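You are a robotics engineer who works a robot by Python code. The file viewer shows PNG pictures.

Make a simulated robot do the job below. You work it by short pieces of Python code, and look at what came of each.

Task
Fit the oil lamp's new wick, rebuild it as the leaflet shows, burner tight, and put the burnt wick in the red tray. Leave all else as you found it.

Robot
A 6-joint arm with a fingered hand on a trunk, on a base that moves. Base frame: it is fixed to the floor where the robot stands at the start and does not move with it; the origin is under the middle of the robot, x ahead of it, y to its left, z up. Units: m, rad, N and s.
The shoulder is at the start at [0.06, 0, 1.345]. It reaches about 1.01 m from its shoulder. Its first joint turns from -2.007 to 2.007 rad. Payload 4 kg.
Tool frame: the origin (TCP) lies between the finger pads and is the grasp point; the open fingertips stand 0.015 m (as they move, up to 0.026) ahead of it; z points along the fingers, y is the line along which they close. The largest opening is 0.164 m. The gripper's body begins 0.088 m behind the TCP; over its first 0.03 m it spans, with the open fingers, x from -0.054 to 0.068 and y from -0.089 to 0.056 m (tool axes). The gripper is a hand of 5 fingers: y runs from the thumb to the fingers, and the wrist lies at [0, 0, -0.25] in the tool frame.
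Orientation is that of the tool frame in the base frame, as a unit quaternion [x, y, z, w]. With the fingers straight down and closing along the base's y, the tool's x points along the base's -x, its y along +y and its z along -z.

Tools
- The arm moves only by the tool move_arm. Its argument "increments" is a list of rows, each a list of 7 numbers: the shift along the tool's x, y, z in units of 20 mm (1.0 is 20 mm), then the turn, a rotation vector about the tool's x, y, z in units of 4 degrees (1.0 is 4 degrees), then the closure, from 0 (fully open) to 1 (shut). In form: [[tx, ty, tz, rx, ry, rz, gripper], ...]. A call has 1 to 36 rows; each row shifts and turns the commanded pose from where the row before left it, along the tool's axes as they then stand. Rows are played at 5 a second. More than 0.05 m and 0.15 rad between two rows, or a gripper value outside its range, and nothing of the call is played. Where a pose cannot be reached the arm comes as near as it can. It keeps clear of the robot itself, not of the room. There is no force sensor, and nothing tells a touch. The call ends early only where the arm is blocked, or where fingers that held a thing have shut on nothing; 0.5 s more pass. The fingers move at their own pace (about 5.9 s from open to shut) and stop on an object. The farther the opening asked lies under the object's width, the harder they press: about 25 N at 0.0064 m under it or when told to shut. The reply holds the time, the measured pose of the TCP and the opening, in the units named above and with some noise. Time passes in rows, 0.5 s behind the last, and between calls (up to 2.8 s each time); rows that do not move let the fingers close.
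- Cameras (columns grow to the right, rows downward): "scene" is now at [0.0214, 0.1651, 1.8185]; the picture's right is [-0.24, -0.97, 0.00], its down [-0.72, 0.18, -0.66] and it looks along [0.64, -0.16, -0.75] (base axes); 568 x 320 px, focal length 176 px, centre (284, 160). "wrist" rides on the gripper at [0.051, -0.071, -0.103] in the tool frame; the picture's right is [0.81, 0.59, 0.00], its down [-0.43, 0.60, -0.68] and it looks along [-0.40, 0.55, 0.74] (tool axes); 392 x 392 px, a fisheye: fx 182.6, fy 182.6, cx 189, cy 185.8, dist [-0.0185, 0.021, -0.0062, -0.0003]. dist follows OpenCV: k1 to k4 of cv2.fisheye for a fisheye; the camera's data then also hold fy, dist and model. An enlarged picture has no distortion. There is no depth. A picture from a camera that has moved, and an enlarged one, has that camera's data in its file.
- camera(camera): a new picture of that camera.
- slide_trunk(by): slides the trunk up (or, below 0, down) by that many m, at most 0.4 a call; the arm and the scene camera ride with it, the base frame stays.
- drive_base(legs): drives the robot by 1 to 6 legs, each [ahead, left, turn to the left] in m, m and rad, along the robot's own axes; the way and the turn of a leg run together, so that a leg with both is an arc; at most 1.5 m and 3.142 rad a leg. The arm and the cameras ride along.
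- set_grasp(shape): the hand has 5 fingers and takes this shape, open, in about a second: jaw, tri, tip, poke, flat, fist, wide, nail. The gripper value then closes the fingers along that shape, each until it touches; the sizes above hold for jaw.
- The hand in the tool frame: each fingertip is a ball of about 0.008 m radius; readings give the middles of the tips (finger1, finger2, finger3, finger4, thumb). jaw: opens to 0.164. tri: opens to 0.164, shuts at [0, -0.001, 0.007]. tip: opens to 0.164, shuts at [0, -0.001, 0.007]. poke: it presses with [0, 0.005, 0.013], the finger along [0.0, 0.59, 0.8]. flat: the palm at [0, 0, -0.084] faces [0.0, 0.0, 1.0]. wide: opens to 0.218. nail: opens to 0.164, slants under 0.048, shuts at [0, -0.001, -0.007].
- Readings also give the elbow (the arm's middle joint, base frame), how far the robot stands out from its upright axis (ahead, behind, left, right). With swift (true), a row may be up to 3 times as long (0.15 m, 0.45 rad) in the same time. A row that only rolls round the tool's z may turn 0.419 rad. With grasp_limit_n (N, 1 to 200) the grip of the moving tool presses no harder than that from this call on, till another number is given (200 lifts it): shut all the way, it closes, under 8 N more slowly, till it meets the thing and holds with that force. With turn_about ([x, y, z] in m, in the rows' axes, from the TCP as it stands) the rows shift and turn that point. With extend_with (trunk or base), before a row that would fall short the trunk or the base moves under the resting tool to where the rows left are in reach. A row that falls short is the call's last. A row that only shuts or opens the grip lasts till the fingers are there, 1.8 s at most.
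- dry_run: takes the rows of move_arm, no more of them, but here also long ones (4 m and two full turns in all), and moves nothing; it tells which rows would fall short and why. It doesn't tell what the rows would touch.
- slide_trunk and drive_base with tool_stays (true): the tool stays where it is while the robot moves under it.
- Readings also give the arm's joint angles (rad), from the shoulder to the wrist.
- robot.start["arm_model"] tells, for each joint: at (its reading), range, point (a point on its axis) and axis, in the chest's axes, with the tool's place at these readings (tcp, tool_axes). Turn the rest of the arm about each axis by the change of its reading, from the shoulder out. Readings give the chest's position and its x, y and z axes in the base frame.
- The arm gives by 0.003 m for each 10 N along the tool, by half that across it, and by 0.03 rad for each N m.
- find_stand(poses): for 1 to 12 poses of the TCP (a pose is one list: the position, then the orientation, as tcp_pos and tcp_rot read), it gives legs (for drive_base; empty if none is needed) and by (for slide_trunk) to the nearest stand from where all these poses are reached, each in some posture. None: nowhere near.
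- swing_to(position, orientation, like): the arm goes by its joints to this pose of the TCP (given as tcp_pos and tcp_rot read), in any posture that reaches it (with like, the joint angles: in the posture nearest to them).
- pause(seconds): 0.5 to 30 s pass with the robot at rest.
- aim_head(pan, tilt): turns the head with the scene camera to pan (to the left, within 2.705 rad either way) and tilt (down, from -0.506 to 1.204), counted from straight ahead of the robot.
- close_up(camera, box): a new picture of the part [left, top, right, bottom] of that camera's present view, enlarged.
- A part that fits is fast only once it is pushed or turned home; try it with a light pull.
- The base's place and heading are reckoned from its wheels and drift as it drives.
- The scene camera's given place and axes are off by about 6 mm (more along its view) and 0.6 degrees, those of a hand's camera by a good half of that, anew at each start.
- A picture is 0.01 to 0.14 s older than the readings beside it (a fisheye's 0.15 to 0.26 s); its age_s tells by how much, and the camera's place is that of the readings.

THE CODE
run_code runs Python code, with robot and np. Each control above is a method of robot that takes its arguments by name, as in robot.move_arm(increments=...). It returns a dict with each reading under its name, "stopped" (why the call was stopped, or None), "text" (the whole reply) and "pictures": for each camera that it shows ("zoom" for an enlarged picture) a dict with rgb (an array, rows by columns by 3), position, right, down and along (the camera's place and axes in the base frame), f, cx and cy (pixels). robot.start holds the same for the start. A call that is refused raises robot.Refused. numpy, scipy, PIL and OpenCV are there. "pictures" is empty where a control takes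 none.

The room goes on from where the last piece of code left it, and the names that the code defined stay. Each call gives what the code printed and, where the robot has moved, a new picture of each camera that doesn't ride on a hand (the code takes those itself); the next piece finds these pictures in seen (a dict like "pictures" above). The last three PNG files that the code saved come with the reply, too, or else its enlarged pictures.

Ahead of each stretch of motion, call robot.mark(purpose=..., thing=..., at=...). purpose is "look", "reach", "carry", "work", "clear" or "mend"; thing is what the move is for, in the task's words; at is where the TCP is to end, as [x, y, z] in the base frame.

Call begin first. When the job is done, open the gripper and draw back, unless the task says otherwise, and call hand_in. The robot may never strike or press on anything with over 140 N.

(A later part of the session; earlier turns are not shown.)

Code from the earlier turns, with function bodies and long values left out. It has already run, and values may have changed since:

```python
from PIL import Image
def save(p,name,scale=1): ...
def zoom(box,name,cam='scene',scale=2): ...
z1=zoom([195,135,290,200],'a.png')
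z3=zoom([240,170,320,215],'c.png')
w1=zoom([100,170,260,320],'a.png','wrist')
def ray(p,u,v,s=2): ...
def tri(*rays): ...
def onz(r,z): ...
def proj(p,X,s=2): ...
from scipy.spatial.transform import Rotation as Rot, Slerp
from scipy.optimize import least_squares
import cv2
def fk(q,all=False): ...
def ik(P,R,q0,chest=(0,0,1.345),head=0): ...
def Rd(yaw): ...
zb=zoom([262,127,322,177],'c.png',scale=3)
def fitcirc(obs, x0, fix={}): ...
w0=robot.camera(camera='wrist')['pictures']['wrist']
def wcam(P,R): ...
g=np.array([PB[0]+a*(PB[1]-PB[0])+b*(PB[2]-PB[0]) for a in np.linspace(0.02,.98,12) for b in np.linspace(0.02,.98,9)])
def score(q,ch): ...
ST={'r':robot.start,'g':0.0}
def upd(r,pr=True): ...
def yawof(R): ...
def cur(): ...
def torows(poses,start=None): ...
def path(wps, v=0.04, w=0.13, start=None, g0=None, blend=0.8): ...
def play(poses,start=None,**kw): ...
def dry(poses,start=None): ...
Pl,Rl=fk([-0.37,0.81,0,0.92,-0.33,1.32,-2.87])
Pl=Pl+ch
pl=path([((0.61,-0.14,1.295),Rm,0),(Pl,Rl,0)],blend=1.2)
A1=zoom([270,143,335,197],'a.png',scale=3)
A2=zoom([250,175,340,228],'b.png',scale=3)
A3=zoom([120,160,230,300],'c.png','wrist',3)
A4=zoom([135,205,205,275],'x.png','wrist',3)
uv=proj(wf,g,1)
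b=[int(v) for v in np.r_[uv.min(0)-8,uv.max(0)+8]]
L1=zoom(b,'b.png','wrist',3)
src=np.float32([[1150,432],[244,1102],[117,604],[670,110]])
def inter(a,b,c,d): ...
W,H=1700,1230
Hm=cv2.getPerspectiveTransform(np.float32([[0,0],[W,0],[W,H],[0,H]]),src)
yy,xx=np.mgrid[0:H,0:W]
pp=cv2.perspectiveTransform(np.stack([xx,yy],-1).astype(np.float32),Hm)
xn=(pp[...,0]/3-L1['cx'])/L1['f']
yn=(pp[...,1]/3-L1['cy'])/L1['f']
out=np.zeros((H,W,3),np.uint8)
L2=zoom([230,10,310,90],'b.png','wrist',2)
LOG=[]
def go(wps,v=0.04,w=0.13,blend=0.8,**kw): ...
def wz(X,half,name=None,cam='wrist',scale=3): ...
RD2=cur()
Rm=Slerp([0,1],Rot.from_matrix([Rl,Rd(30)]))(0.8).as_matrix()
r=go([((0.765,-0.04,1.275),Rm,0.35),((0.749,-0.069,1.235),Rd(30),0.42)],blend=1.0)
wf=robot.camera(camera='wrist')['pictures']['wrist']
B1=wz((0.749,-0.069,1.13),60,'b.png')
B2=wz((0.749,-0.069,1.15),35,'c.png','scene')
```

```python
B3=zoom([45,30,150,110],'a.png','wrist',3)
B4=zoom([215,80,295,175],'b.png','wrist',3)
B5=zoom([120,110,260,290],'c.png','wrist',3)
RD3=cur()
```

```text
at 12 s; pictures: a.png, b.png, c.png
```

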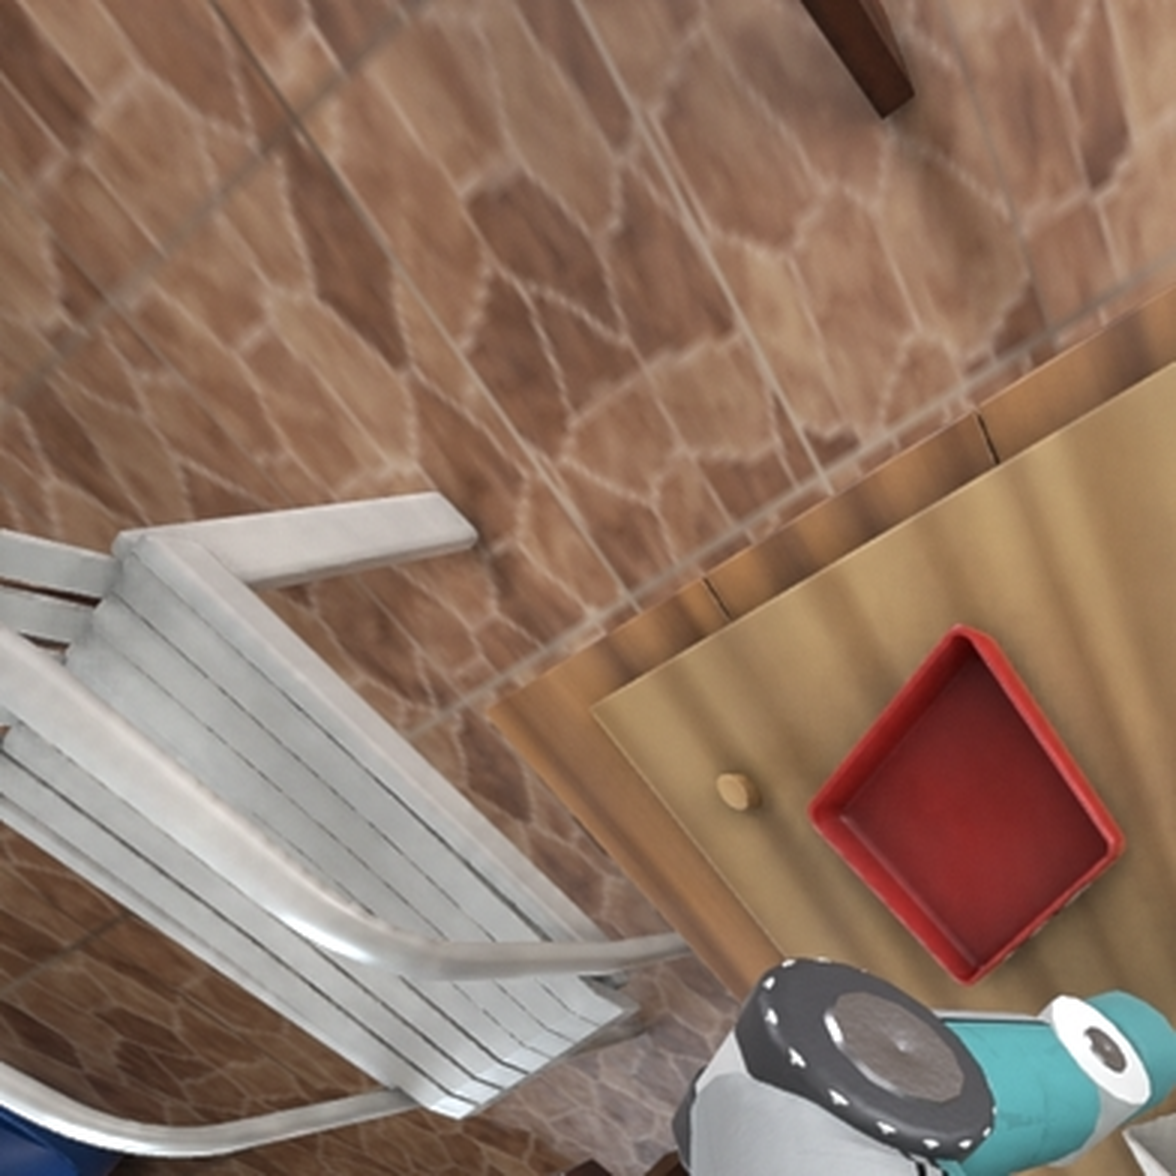

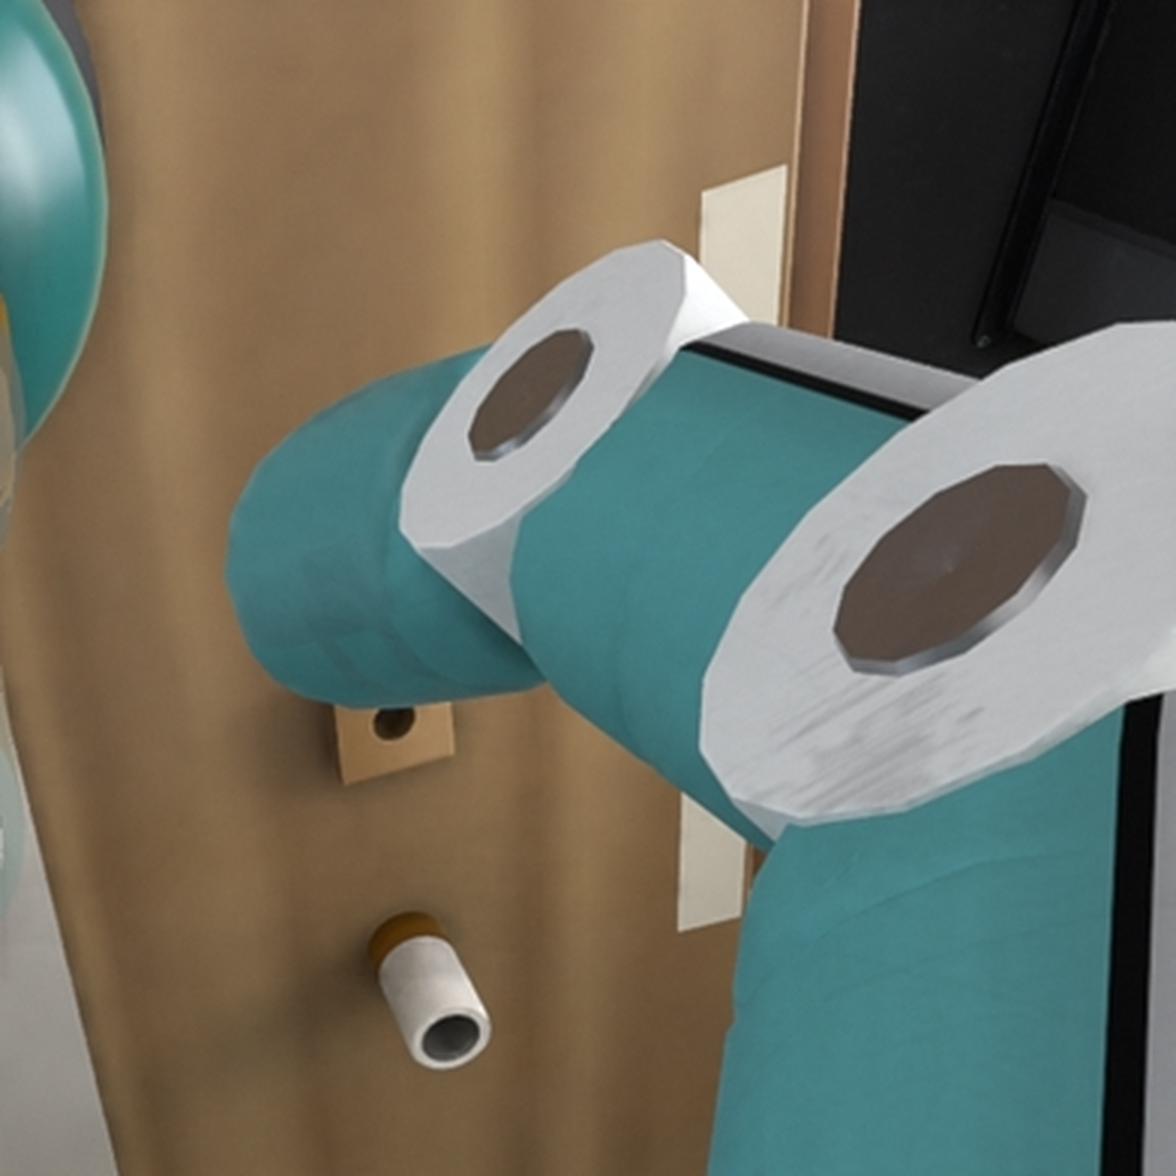

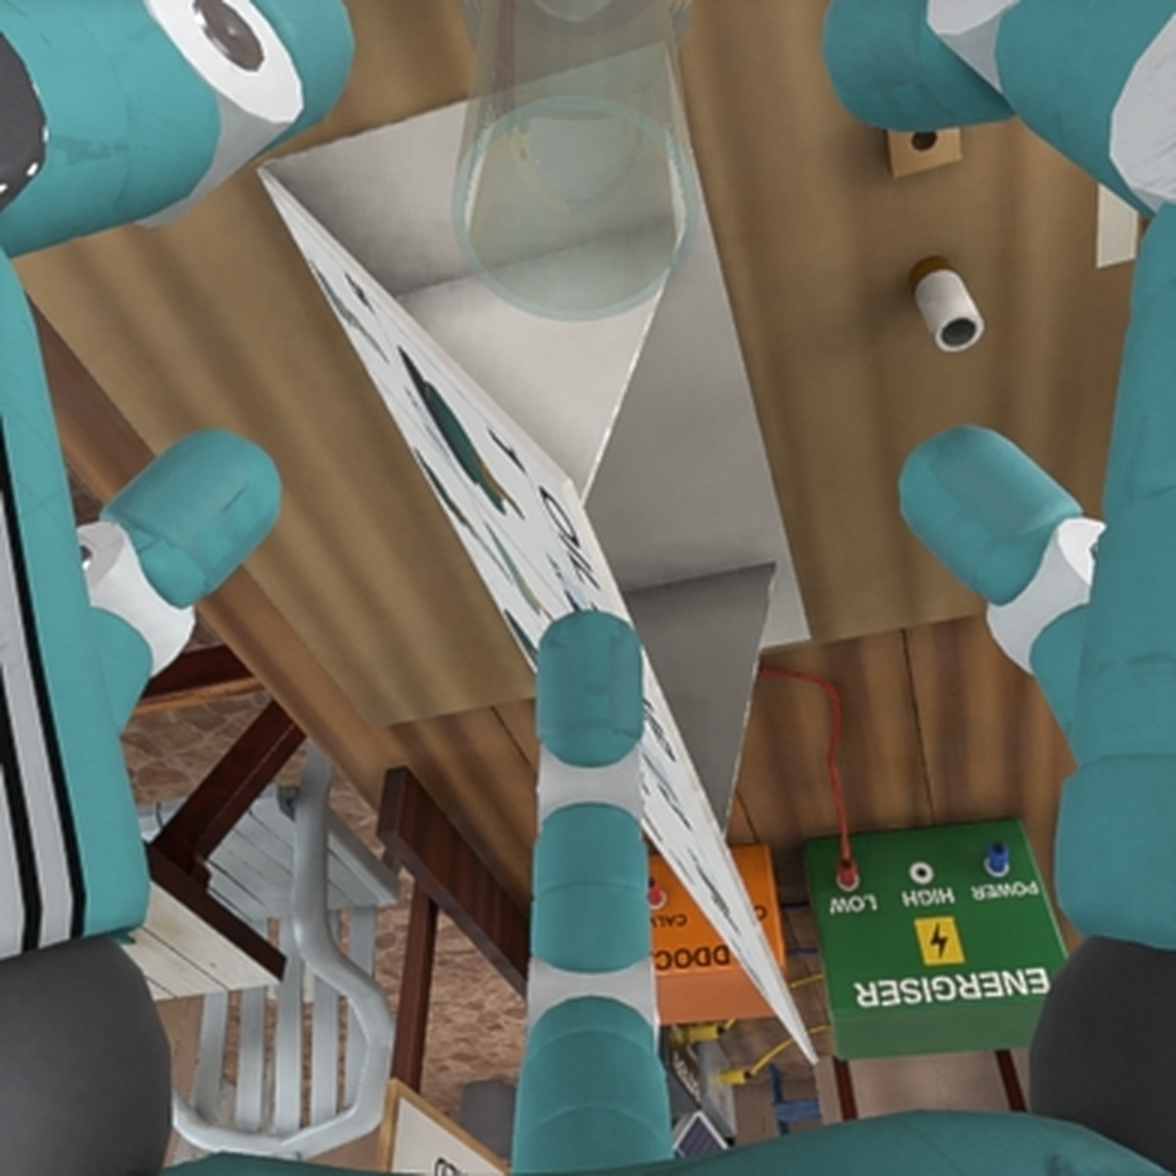

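```python
print(A1['position'],B2['position'],A1['along'],B2['along'])
OBS=[] # name, view, pic, u, v, scale
def add(view,p,s,**pts):
    for n,(u,v) in pts.items(): OBS.append((n,view,p,u,v,s))
add('s0',z3,2,hole=(511,254),wick=(329,273),labNR=(822,361),labFR=(805,329),labNL=(380,549),labFL=(363,513))
add('s0',z1,2,stNR=(938,376),stNL=(298,604),topR=(904,40),topL=(133,270))
add('s0',zb,3,spr=(859,420),ctop=(877,103),tabC=(880,22))
add('w0',w1,2,hole=(486,223),wick=(548,291),labNR=(480,110),labFR=(468,121),labNL=(633,211),labFL=(620,219),stNR=(361,230))
add('s1',A1,3,peg=(813,81),topR=(571,236),stNR=(611,845),spr=(864,405),ctop=(902,114))
add('s1',A2,3,hole=(675,599),wick=(429,645),labNR=(1113,756),labFR=(1085,707),hFL=(611,579),hNL=(653,659),hNR=(740,621),hFR=(697,542))
add('w1',A3,3,hole=(1042,315),labNR=(1079,36),labFR=(1041,65),stNR=(760,335),hFL=(1038,346),hNL=(1091,313),hNR=(1046,282),hFR=(993,316))
add('w1',A4,3,spr=(560,685),stNR=(992,20))
add('w2',L1,3,topL=(244,1102),botR=(670,110),labNL=(773,747),labFL=(762,731),topR=(1153,440))
add('w2',L2,2,peg=(115,371),matC=(132,269),tabC=(111,167))
add('w3',B3,3,peg=(733,791),matC=(592,709),tabC=(487,710))
add('w3',B4,3,hole=(394,720),wick=(451,1037),labNR=(786,165),labFR=(702,191),labFL=(679,932),hFL=(344,784),hNL=(454,753))
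add('w3',B5,3,botR=(258,171),topL=(814,1064),stNL=(809,638),stNR=(666,43),topR=(566,483))
add('w3',B1,3,spr=(604,480),ctop=(603,822))
def camx(p): return np.stack([p['right'],p['down'],p['along']],1)
def corr(p,e):
    C=camx(p);q=dict(p);q['position']=p['position']+C@e[:3];C2=C@Rot.from_rotvec(e[3:]).as_matrix()
    q['right'],q['down'],q['along']=C2.T;return q
def bundle():
    names=sorted({o[0] for o in OBS});views=sorted({o[1] for o in OBS})
    names=[n for n in names if len({o[1] for o in OBS if o[0]==n})>1];obs=[o for o in OBS if o[0] in names]
    X0=np.array([tri(*[ray(o[2],o[3],o[4],o[5]) for o in obs if o[0]==n])[0] for n in names])
    def un(x): return x[:6],x[6:12],dict(zip(views,x[12:12+6*len(views)].reshape(-1,6))),dict(zip(names,x[12+6*len(views):].reshape(-1,3)))
    def f(x):
        ew,es,ev,X=un(x);res=[]
        for n,vw,p,u,v,s in obs:
            q=corr(p,(ew if vw[0]=='w' else es)+ev[vw]);res+=list((proj(q,X[n],s)[0]-(u,v))/2.0)
        res+=list(ew/np.r_[[.003]*3,[.005]*3])+list(es/np.r_[[.006]*3,[.01]*3])
        for vw in views: res+=list(ev[vw]/(np.r_[[.002]*3,[.002]*3] if vw[1:]=='0' else np.r_[[.0006]*3,[.0015]*3]))
        for n in('labFR','labNL','labFL'): res.append((X[n][2]-X['labNR'][2])/0.0003)
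        res.append((X['matC'][2]+0.0005-X['labNR'][2])/0.0005)
        return np.array(res)
    s=least_squares(f,np.r_[np.zeros(12+6*len(views)),X0.ravel()],loss='soft_l1',x_scale=0.001,f_scale=1.5)
    ew,es,ev,X=un(s.x);sd=np.sqrt(np.diag(np.linalg.inv(s.jac.T@s.jac)))
    print('ew',ew.round(4),sd[:6].round(4),'\nes',es.round(4),'rms',np.sqrt((s.fun[:2*len(obs)]**2).mean()).round(2))
    for i,o in enumerate(obs):
        if np.abs(s.fun[2*i:2*i+2]).max()>2: print('  bad',o[0],o[1],(2*s.fun[2*i:2*i+2]).round(1))
    return ew,es,ev,X
EW,ES,EV,X=bundle()
for n in X: print(n,X[n].round(4))
for n in EV: print(n,EV[n].round(4))
```

```text
[0.1628 0.1861 1.8185] [0.1636 0.1874 1.8183] [ 0.6443 -0.1619 -0.7474] [ 0.644  -0.1625 -0.7476]
ew [-0.0027  0.0034  0.0019 -0.0001 -0.0019  0.0023] [0.0023 0.003  0.0025 0.0022 0.0027 0.0028] 
es [ 0.0081 -0.0056  0.0027  0.0046  0.0003 -0.0037] rms 0.39
botR [0.9108 0.0425 0.901 ]
ctop [ 0.7498 -0.0794  1.2006]
hFL [0.6211 0.075  0.9059]
hFR [0.6273 0.0459 0.9056]
hNL [0.5923 0.0687 0.9063]
hNR [0.5987 0.0397 0.9056]
hole [0.6098 0.0574 0.9063]
labFL [0.5119 0.1403 0.895 ]
labFR [ 0.5514 -0.0567  0.895 ]
labNL [0.4949 0.1365 0.895 ]
labNR [ 0.5343 -0.0599  0.895 ]
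matC [ 1.1108 -0.2095  0.8945]
peg [ 1.0541 -0.1711  0.9066]
spr [ 0.7497 -0.0784  1.0752]
stNL [0.6436 0.4193 0.8979]
stNR [0.7216 0.006  0.8961]
tabC [ 1.1771 -0.2165  0.8816]
topL [0.6838 0.4274 1.1615]
topR [0.7625 0.0128 1.161 ]
wick [0.5942 0.1359 0.9452]
s0 [ 0.0006  0.     -0.0003 -0.0004  0.0003 -0.0004]
s1 [ 0.     -0.0001  0.0001  0.0003 -0.0001  0.0001]
w0 [-0.0011 -0.0001  0.     -0.0001 -0.0009  0.0004]
w1 [ 0.0003 -0.0003  0.0001  0.0005  0.0008  0.    ]
w2 [-0.     -0.      0.0003 -0.0001  0.0002 -0.0001]
w3 [-0.0002  0.0005 -0.0004 -0.0004 -0.0007  0.    ]
at 12 s; pictures: none, as the robot has not moved
```

```python
rr=0.0082+0.164*0.58/2
print(np.hypot(*np.array(ST['r']['fingertips'])[:,:2].T))
ang=np.radians([-18,54,126,198,270])
def tips(rad): return np.stack([rad*np.cos(ang),rad*np.sin(ang),np.full(5,0.007)],1)
TP=RD3[0]+tips(0.0553)@RD3[1].T
print(RD3[1].T@(B5['position']-RD3[0]))
for p in (B5,B1): print(proj(p,TP,3).round(0).tolist(),'\n',proj(corr(p,EW),TP,3).round(0).tolist())
def ov(p,name,circles=[],pts=[],balls=[],s=3,e=None):
    q=corr(p,e) if e is not None else p
    im=np.ascontiguousarray(cv2.resize(p['rgb'].astype(np.uint8),None,fx=s,fy=s,interpolation=cv2.INTER_CUBIC))
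    a=np.linspace(0,2*np.pi,60)
    for c in circles:
        for u,v in proj(q,np.stack([c[0]+c[3]*np.cos(a),c[1]+c[3]*np.sin(a),np.full(60,c[2])],1),s): cv2.circle(im,(int(round(u)),int(round(v))),1,(255,0,255),-1)
    for c,rad in balls:
        d=c-q['position'];d/=np.linalg.norm(d);e1=np.cross(d,[1,0,0.1]);e1/=np.linalg.norm(e1);e2=np.cross(d,e1)
        for u,v in proj(q,c+rad*(np.outer(np.cos(a),e1)+np.outer(np.sin(a),e2)),s): cv2.circle(im,(int(round(u)),int(round(v))),1,(255,0,0),-1)
    for c in pts:
        u,v=proj(q,np.array(c),s)[0];cv2.drawMarker(im,(int(round(u)),int(round(v))),(255,0,0),cv2.MARKER_CROSS,14,1)
    Image.fromarray(im).save(name)
ov(B5,'a.png',balls=[(t,0.008) for t in TP],e=EW)
ov(B1,'b.png',balls=[(t,0.008) for t in TP],e=EW,circles=[(0.7498,-0.0790,1.2006,0.018)])
ov(B2,'c.png',balls=[(t,0.008) for t in TP],e=ES)
```

```text
[0.05467733 0.0558839  0.05570144 0.05486456 0.05510327]
[ 0.05221618 -0.07209791 -0.10177059]
[[881.0, 97.0], [932.0, 506.0], [580.0, 663.0], [228.0, 506.0], [280.0, 97.0]] 
 [[913.0, 57.0], [957.0, 483.0], [598.0, 645.0], [244.0, 484.0], [301.0, 59.0]]
[[1028.0, 667.0], [1100.0, 1239.0], [608.0, 1458.0], [116.0, 1239.0], [189.0, 667.0]] 
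 [[1073.0, 611.0], [1135.0, 1206.0], [633.0, 1432.0], [138.0, 1208.0], [218.0, 613.0]]
at 12 s; pictures: a.png, b.png, c.png
```

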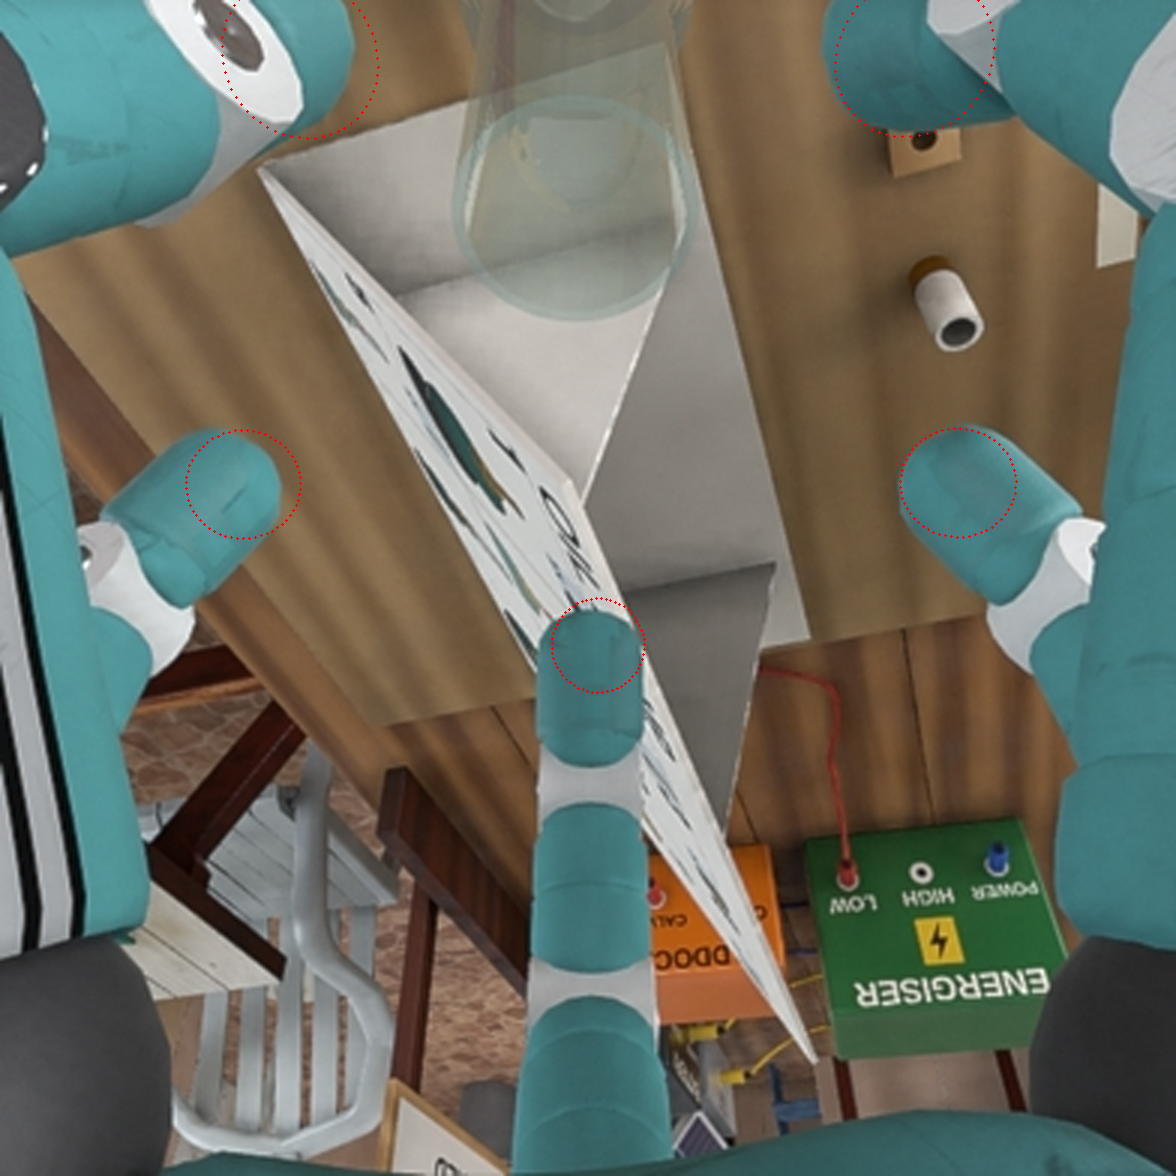

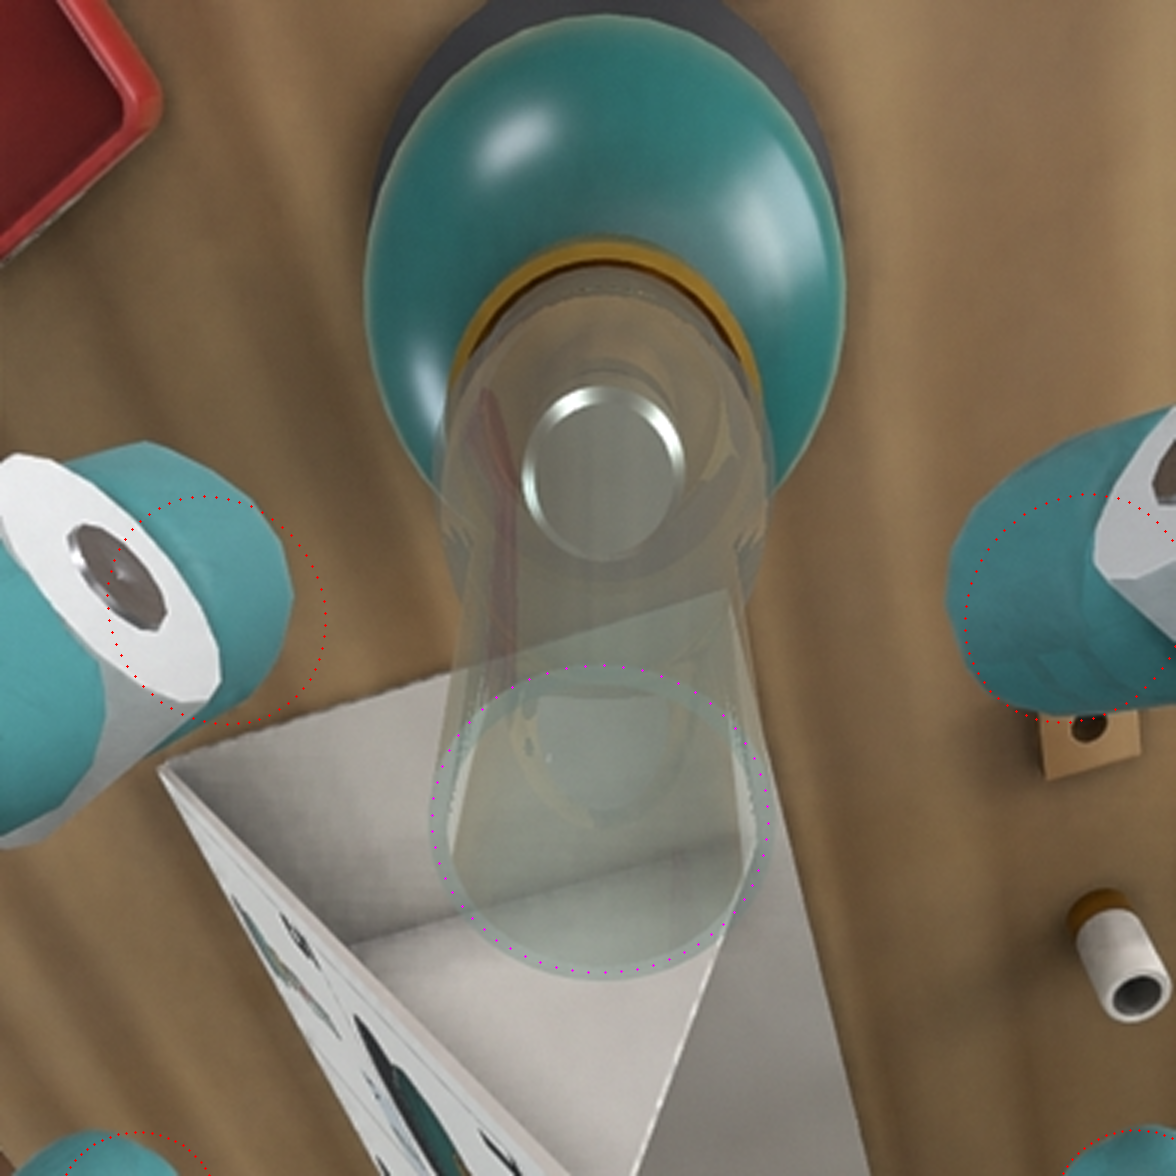

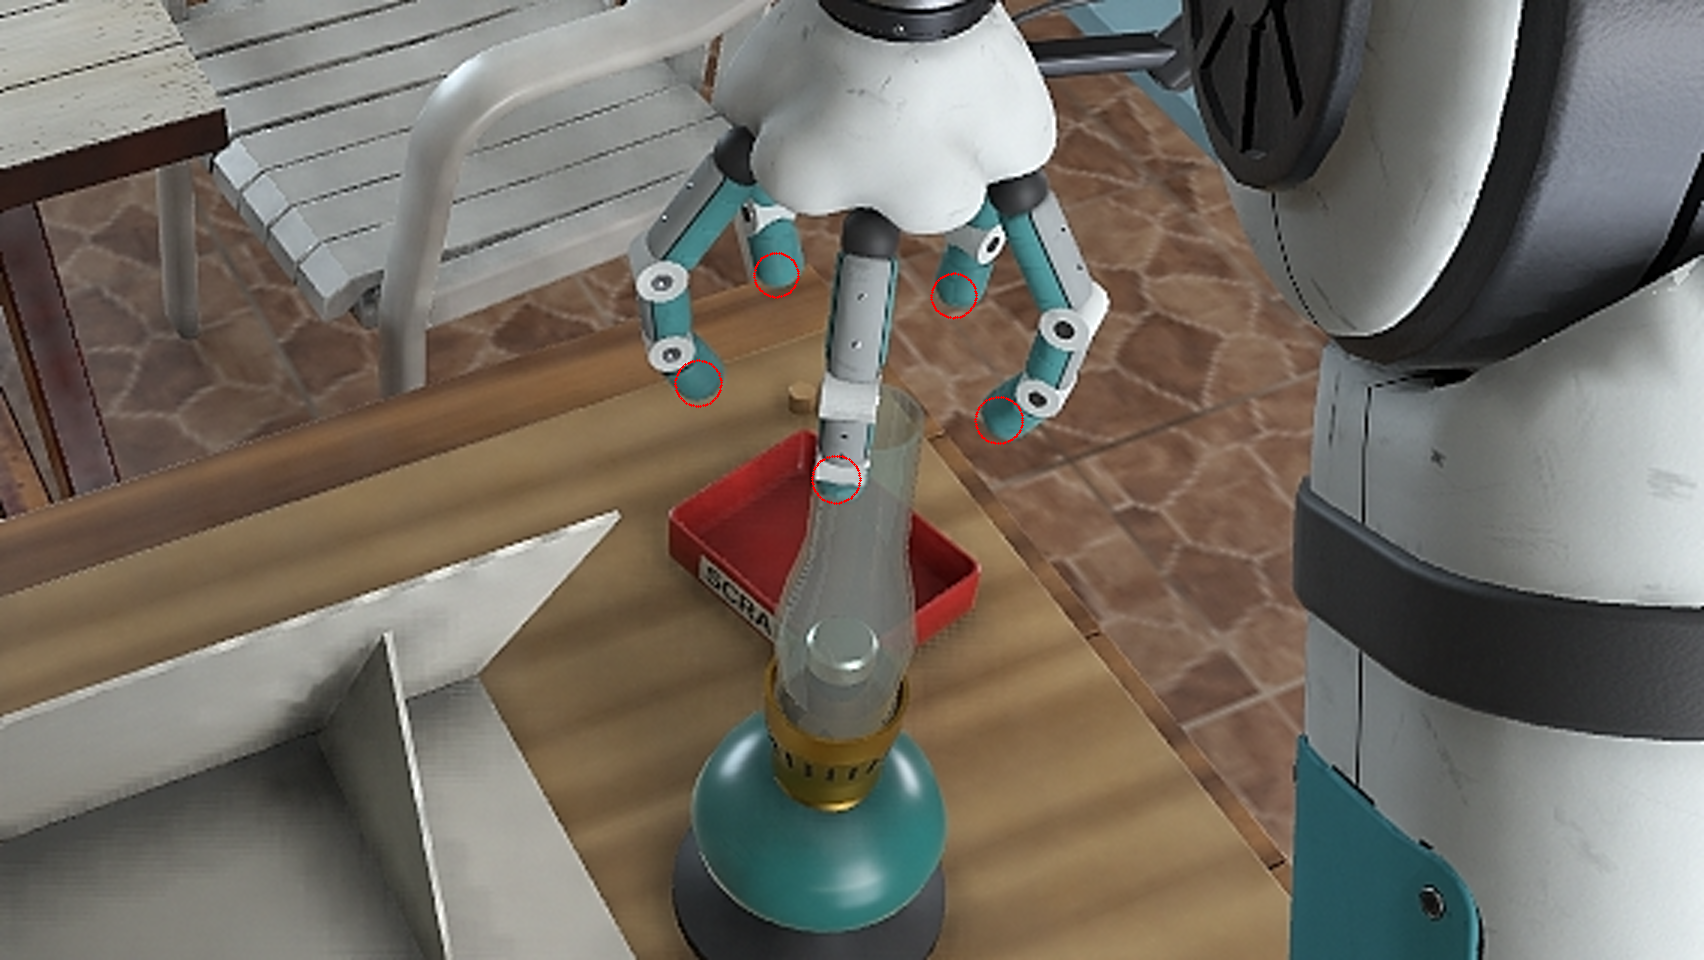

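```python
ta=np.radians(42.6);hd=np.array([-np.sin(np.radians(36)),np.cos(np.radians(36)),0])
al=np.sin(ta)*hd+[0,0,np.cos(ta)];ri=np.array([np.cos(np.radians(36)),np.sin(np.radians(36)),0]);CT=np.stack([ri,np.cross(al,ri),al],1)
CAMP=np.array([0.0514,-0.0708,-0.1027])
def toolpose(p):
    R=Rot.from_matrix(camx(p)@CT.T).as_matrix();return p['position']-R@CAMP,R
for p,rd in ((w0,robot.start['tcp_pos']),(A3,[0.5278,-0.287,1.1698]),(L1,RD2[0]),(B1,RD3[0])):
    P,R=toolpose(p);print(P.round(4),((P-rd)*1000).round(1),R[:,2].round(4))
SIL=[] # pic, finger, ring radius, points
SIL+=[(B5,3,0.0553,[(182,435),(215,430),(250,438),(273,462),(282,493),(276,519),(255,539)]),(B5,1,0.0553,[(1000,434),(965,425),(932,433),(908,456),(899,487),(904,513),(922,535)]),(B5,2,0.0553,[(539,650),(552,623),(590,610),(628,622),(642,650)]),
 (B1,4,0.0553,[(213,469),(255,506),(283,552),(293,600),(276,655),(237,700)]),(B1,0,0.0553,[(1030,456),(985,492),(957,535),(947,595),(956,640),(990,685),(1035,710)])]
SOB=[('s3',B2,toolpose(B1),0.0553,{2:(699,376),3:(777,262),4:(959,284),0:(1006,415),1:(841,475)})]
add('s3',B2,3,peg=(800,392),topR=(616,510),spr=(842,645),ctop=(872,417))
def bundle():
    names=sorted({o[0] for o in OBS});views=sorted({o[1] for o in OBS})
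    names=[n for n in names if len({o[1] for o in OBS if o[0]==n})>1];obs=[o for o in OBS if o[0] in names]
    X0=np.array([tri(*[ray(o[2],o[3],o[4],o[5]) for o in obs if o[0]==n])[0] for n in names])
    def un(x): return x[:6],x[6:12],dict(zip(views,x[15:15+6*len(views)].reshape(-1,6))),dict(zip(names,x[15+6*len(views):].reshape(-1,3)))
    def f(x):
        ew,es,ev,X=un(x);res=[];db=x[12:15]
        for n,vw,p,u,v,s in obs:
            q=corr(p,(ew if vw[0]=='w' else es)+ev[vw]);res+=list((proj(q,X[n],s)[0]-(u,v))/1.5)
        res+=list(ew/np.r_[[.003]*3,[.005]*3])+list(es/np.r_[[.006]*3,[.01]*3])+list(db/0.001)
        for vw in views: res+=list(ev[vw]/(np.r_[[.002]*3,[.002]*3] if vw[1:]=='0' else np.r_[[.0005]*3,[.001]*3]))
        for n in('labFR','labNL','labFL'): res.append((X[n][2]-X['labNR'][2])/0.0003)
        res.append((X['matC'][2]+0.0005-X['labNR'][2])/0.0005)
        for p,k,rad,pts in SIL:
            P,R=toolpose(p);c=P+R@(tips(rad+db[0])[k]+[0,0,db[1]]);q=corr(p,ew)
            for u,v in pts:
                o,d=ray(q,u,v,3);res.append((np.linalg.norm(np.cross(c-o,d))-0.008-db[2])/0.0005)
        for vw,p,(P,R),rad,pts in SOB:
            q=corr(p,es+ev[vw])
            for k,uv in pts.items(): res+=list((proj(q,P+R@(tips(rad+db[0])[k]+[0,0,db[1]]),3)[0]-uv)/3)
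        return np.array(res)
    s=least_squares(f,np.r_[np.zeros(15+6*len(views)),X0.ravel()],loss='soft_l1',x_scale=0.001,f_scale=1.5)
    ew,es,ev,X=un(s.x);sd=np.sqrt(np.diag(np.linalg.inv(s.jac.T@s.jac)))
    print('ew',ew.round(4),sd[:6].round(4),'\nes',es.round(4),'db',s.x[12:15].round(4),'rms',np.sqrt((s.fun[:2*len(obs)]**2).mean()).round(2))
    for i,o in enumerate(obs):
        if np.abs(s.fun[2*i:2*i+2]).max()>2: print('  bad',o[0],o[1],(1.5*s.fun[2*i:2*i+2]).round(1))
    return ew,es,ev,X
EW,ES,EV,X=bundle()
for n in X: print(n,X[n].round(4))
```

```text
[ 0.3862 -0.3079  1.1694] [-0.5  0.3 -1.3] [-0.0016  0.002  -1.    ]
[ 0.5284 -0.2874  1.1703] [ 0.6 -0.4  0.5] [-1.2e-03  6.0e-04 -1.0e+00]
[0.8923 0.2071 1.3021] [0.4 0.6 0.3] [ 0.2049 -0.2567 -0.9445]
[ 0.7469 -0.0692  1.2361] [-0.3 -1.4 -0.8] [-0.0025 -0.0013 -1.    ]
ew [-0.0005  0.0016  0.0055 -0.0005 -0.0045  0.0052] [0.0003 0.0008 0.0013 0.0017 0.0016 0.0015] 
es [ 0.0061 -0.0036  0.0085  0.0043  0.003  -0.0009] db [ 0.001  -0.0008  0.0009] rms 0.58
  bad spr s3 [-1.5 -4.2]
botR [0.9092 0.0417 0.8993]
ctop [ 0.7484 -0.0791  1.1976]
hFL [0.6209 0.0751 0.9042]
hFR [0.627  0.0461 0.9038]
hNL [0.5922 0.069  0.9045]
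hNR [0.5985 0.0401 0.9038]
hole [0.6096 0.0576 0.9046]
labFL [0.5124 0.1406 0.8933]
labFR [ 0.551  -0.0557  0.8932]
labNL [0.4955 0.1368 0.8933]
labNR [ 0.534  -0.0588  0.8933]
matC [ 1.1074 -0.2098  0.8928]
peg [ 1.0514 -0.1714  0.9043]
spr [ 0.7483 -0.0781  1.0725]
stNL [0.6445 0.4179 0.8961]
stNR [0.7206 0.0061 0.8944]
tabC [ 1.1735 -0.2172  0.8798]
topL [0.6846 0.4257 1.1587]
topR [0.7615 0.0127 1.1582]
wick [0.5943 0.1358 0.9433]
at 12 s; pictures: none, as the robot has not moved
```

```python
LX,LY=0.7484,-0.0787;ZM=0.893
ST['cmd']=(np.array([0.7471,-0.0686,1.2366]),Rd(30))
def gw(wd): return 1-wd/0.164
def grip(gv,n=1,**kw):
    r=robot.move_arm(increments=[[0,0,0,0,0,0,float(gv)]]*n,**kw);upd(r);ST['g']=gv;ft();return r
def ft():
    T=np.array(ST['r']['fingertips']);s=least_squares(lambda x:np.hypot(T[:,0]-x[0],T[:,1]-x[1])-x[2],[0,0,0.02])
    print(' tips r',(1000*np.hypot(T[:,0],T[:,1])).round(1),'z',(1000*T[:,2]).round(1),'centre tool mm',(s.x*1000).round(1),'base',(ST['cmd'][1]@np.r_[s.x[:2],0]*1000).round(1));return s.x
robot.mark(purpose='reach',thing='chimney',at=[LX,LY,1.18])
go([((LX,LY,1.215),None,0.5),((LX,LY,1.18),None,gw(0.05))],v=0.02)
r=grip(1,grasp_limit_n=10)
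C1=wz((LX,LY,1.13),65,'a.png')
C2=wz((LX,LY,1.12),35,'b.png','scene')
print(toolpose(C1)[0])
```

```text
t 14.6 stopped None tcp [0.7482, -0.079, 1.1793] w 0.051 q [0.182, 0.504, 0.0, 1.689, -0.002, 0.948, -2.274]
 z [-0.001 -0.002 -1.   ] yaw 30.0
 err mm [-0.2 -0.3 -0.7] deg [-0.14  0.08  0.02]
t 16.1 stopped None tcp [0.7481, -0.079, 1.1789] w 0.0348 q [0.182, 0.504, 0.0, 1.691, -0.003, 0.946, -2.274]
 z [-0.001 -0.002 -1.   ] yaw 30.0
 tips r [24.1 23.4 23.5 24.4 23.8] z [6.  5.4 6.3 6.1 6. ] centre tool mm [-0.2 -0.3 23.8] base [ 0.3 -0.2  0. ]
[ 0.74875263 -0.07927593  1.17932322]
at 16 s; pictures: scene, a.png, b.png
```

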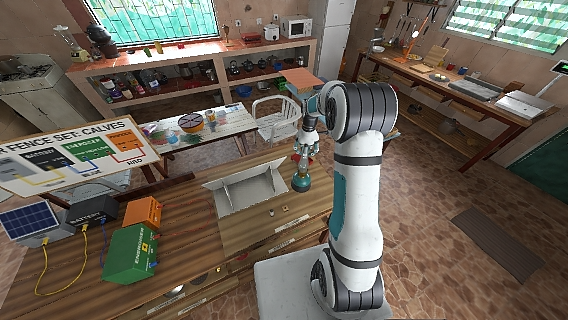

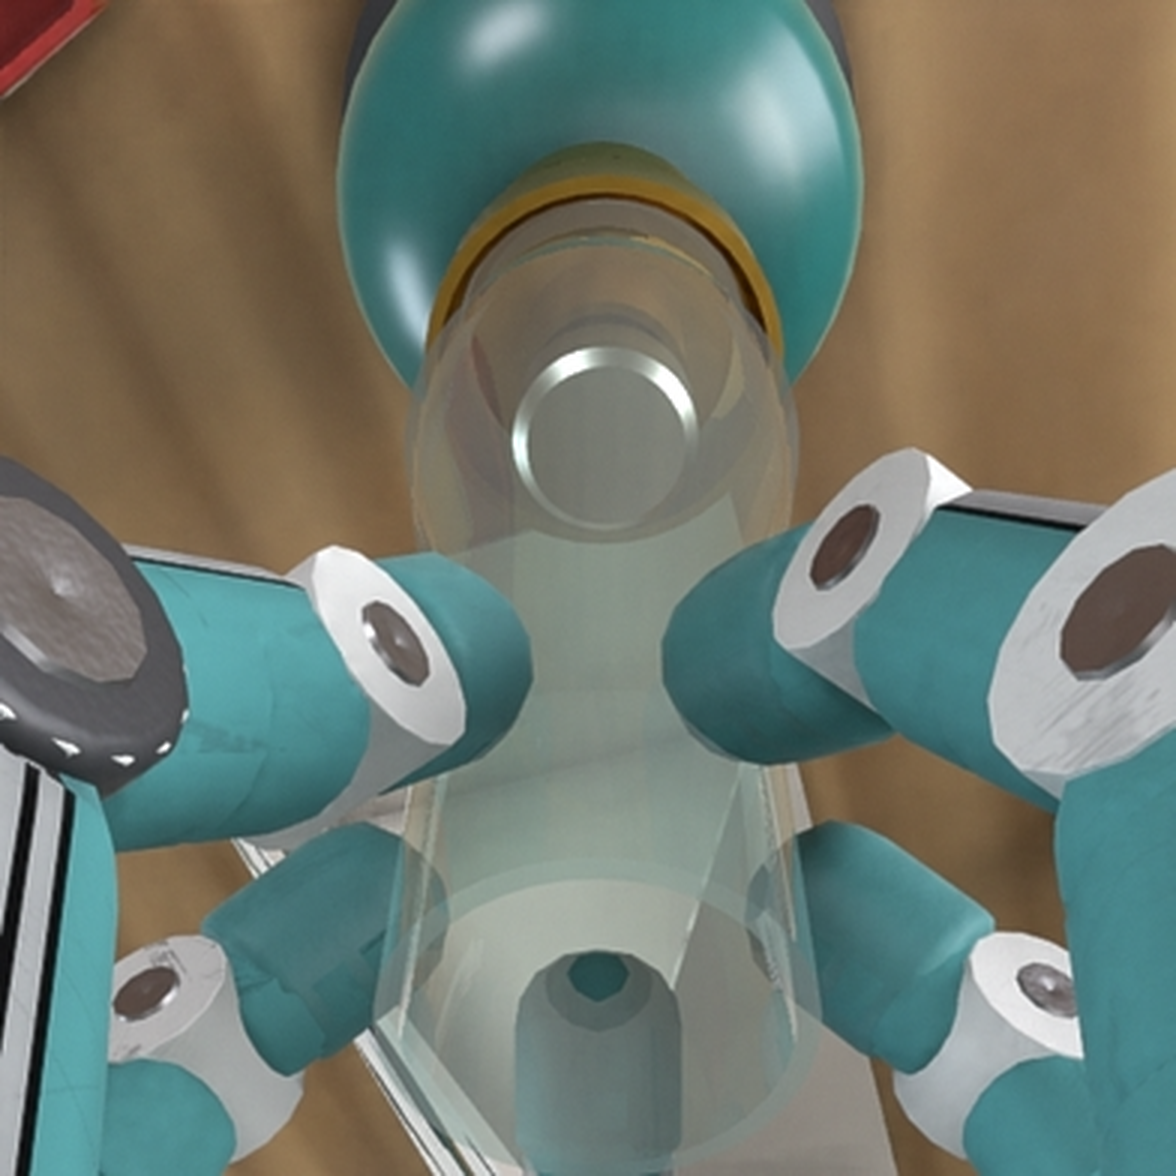

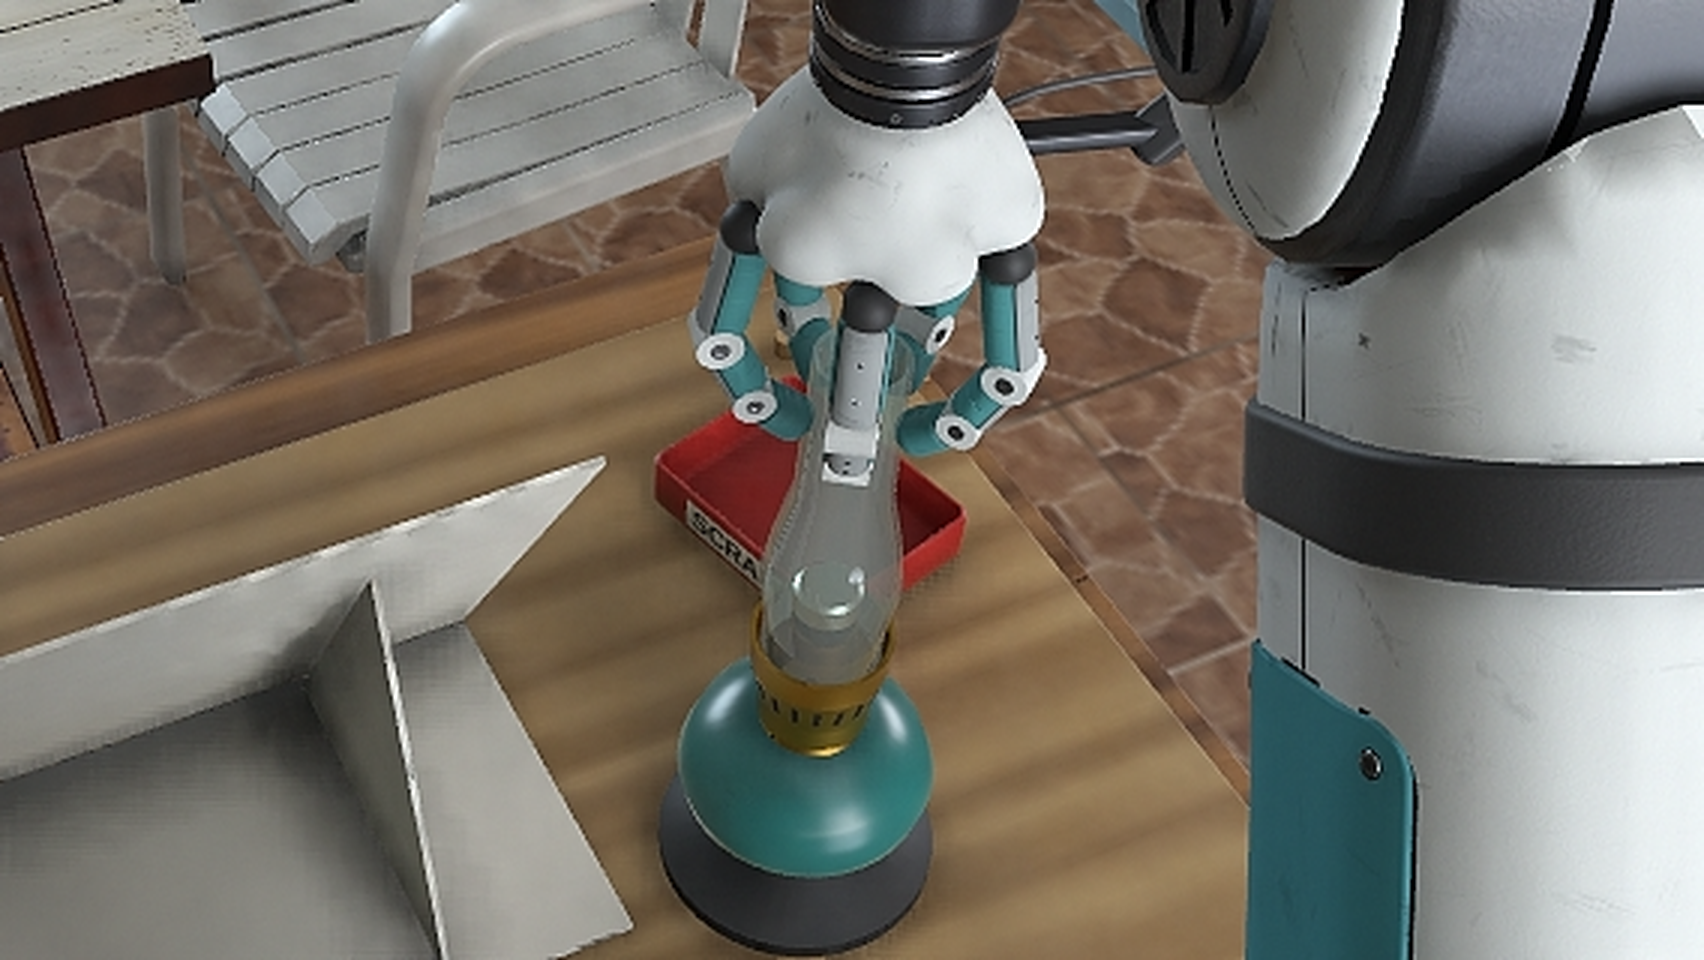

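```python
CH=np.array([0.645,-0.24])
robot.mark(purpose='carry',thing='chimney',at=[0.645,-0.24,1.047])
go([((LX,LY,1.195),None,None,0.006),((LX,LY,1.255),None,None,0.018)]);ft()
C3=wz((LX,LY,1.13),50,'a.png')
C4=wz((LX,LY,1.10),27,'b.png','scene')
print(toolpose(C3)[0])
```

```text
t 18.4 stopped None tcp [0.7481, -0.0801, 1.2547] w 0.0347 q [0.182, 0.412, 0.0, 1.625, -0.002, 1.107, -2.274]
 z [-0.001 -0.002 -1.   ] yaw 30.0
 err mm [-0.3 -1.4 -0.3] deg [-0.14  0.08  0.02]
 tips r [24.1 23.4 22.6 24.4 24.9] z [6.  6.2 5.8 6.1 4.9] centre tool mm [ 0.  -1.1 23.9] base [ 0.5 -0.9  0. ]
[ 0.74859676 -0.08030746  1.25480198]
at 18 s; pictures: scene, a.png, b.png
```

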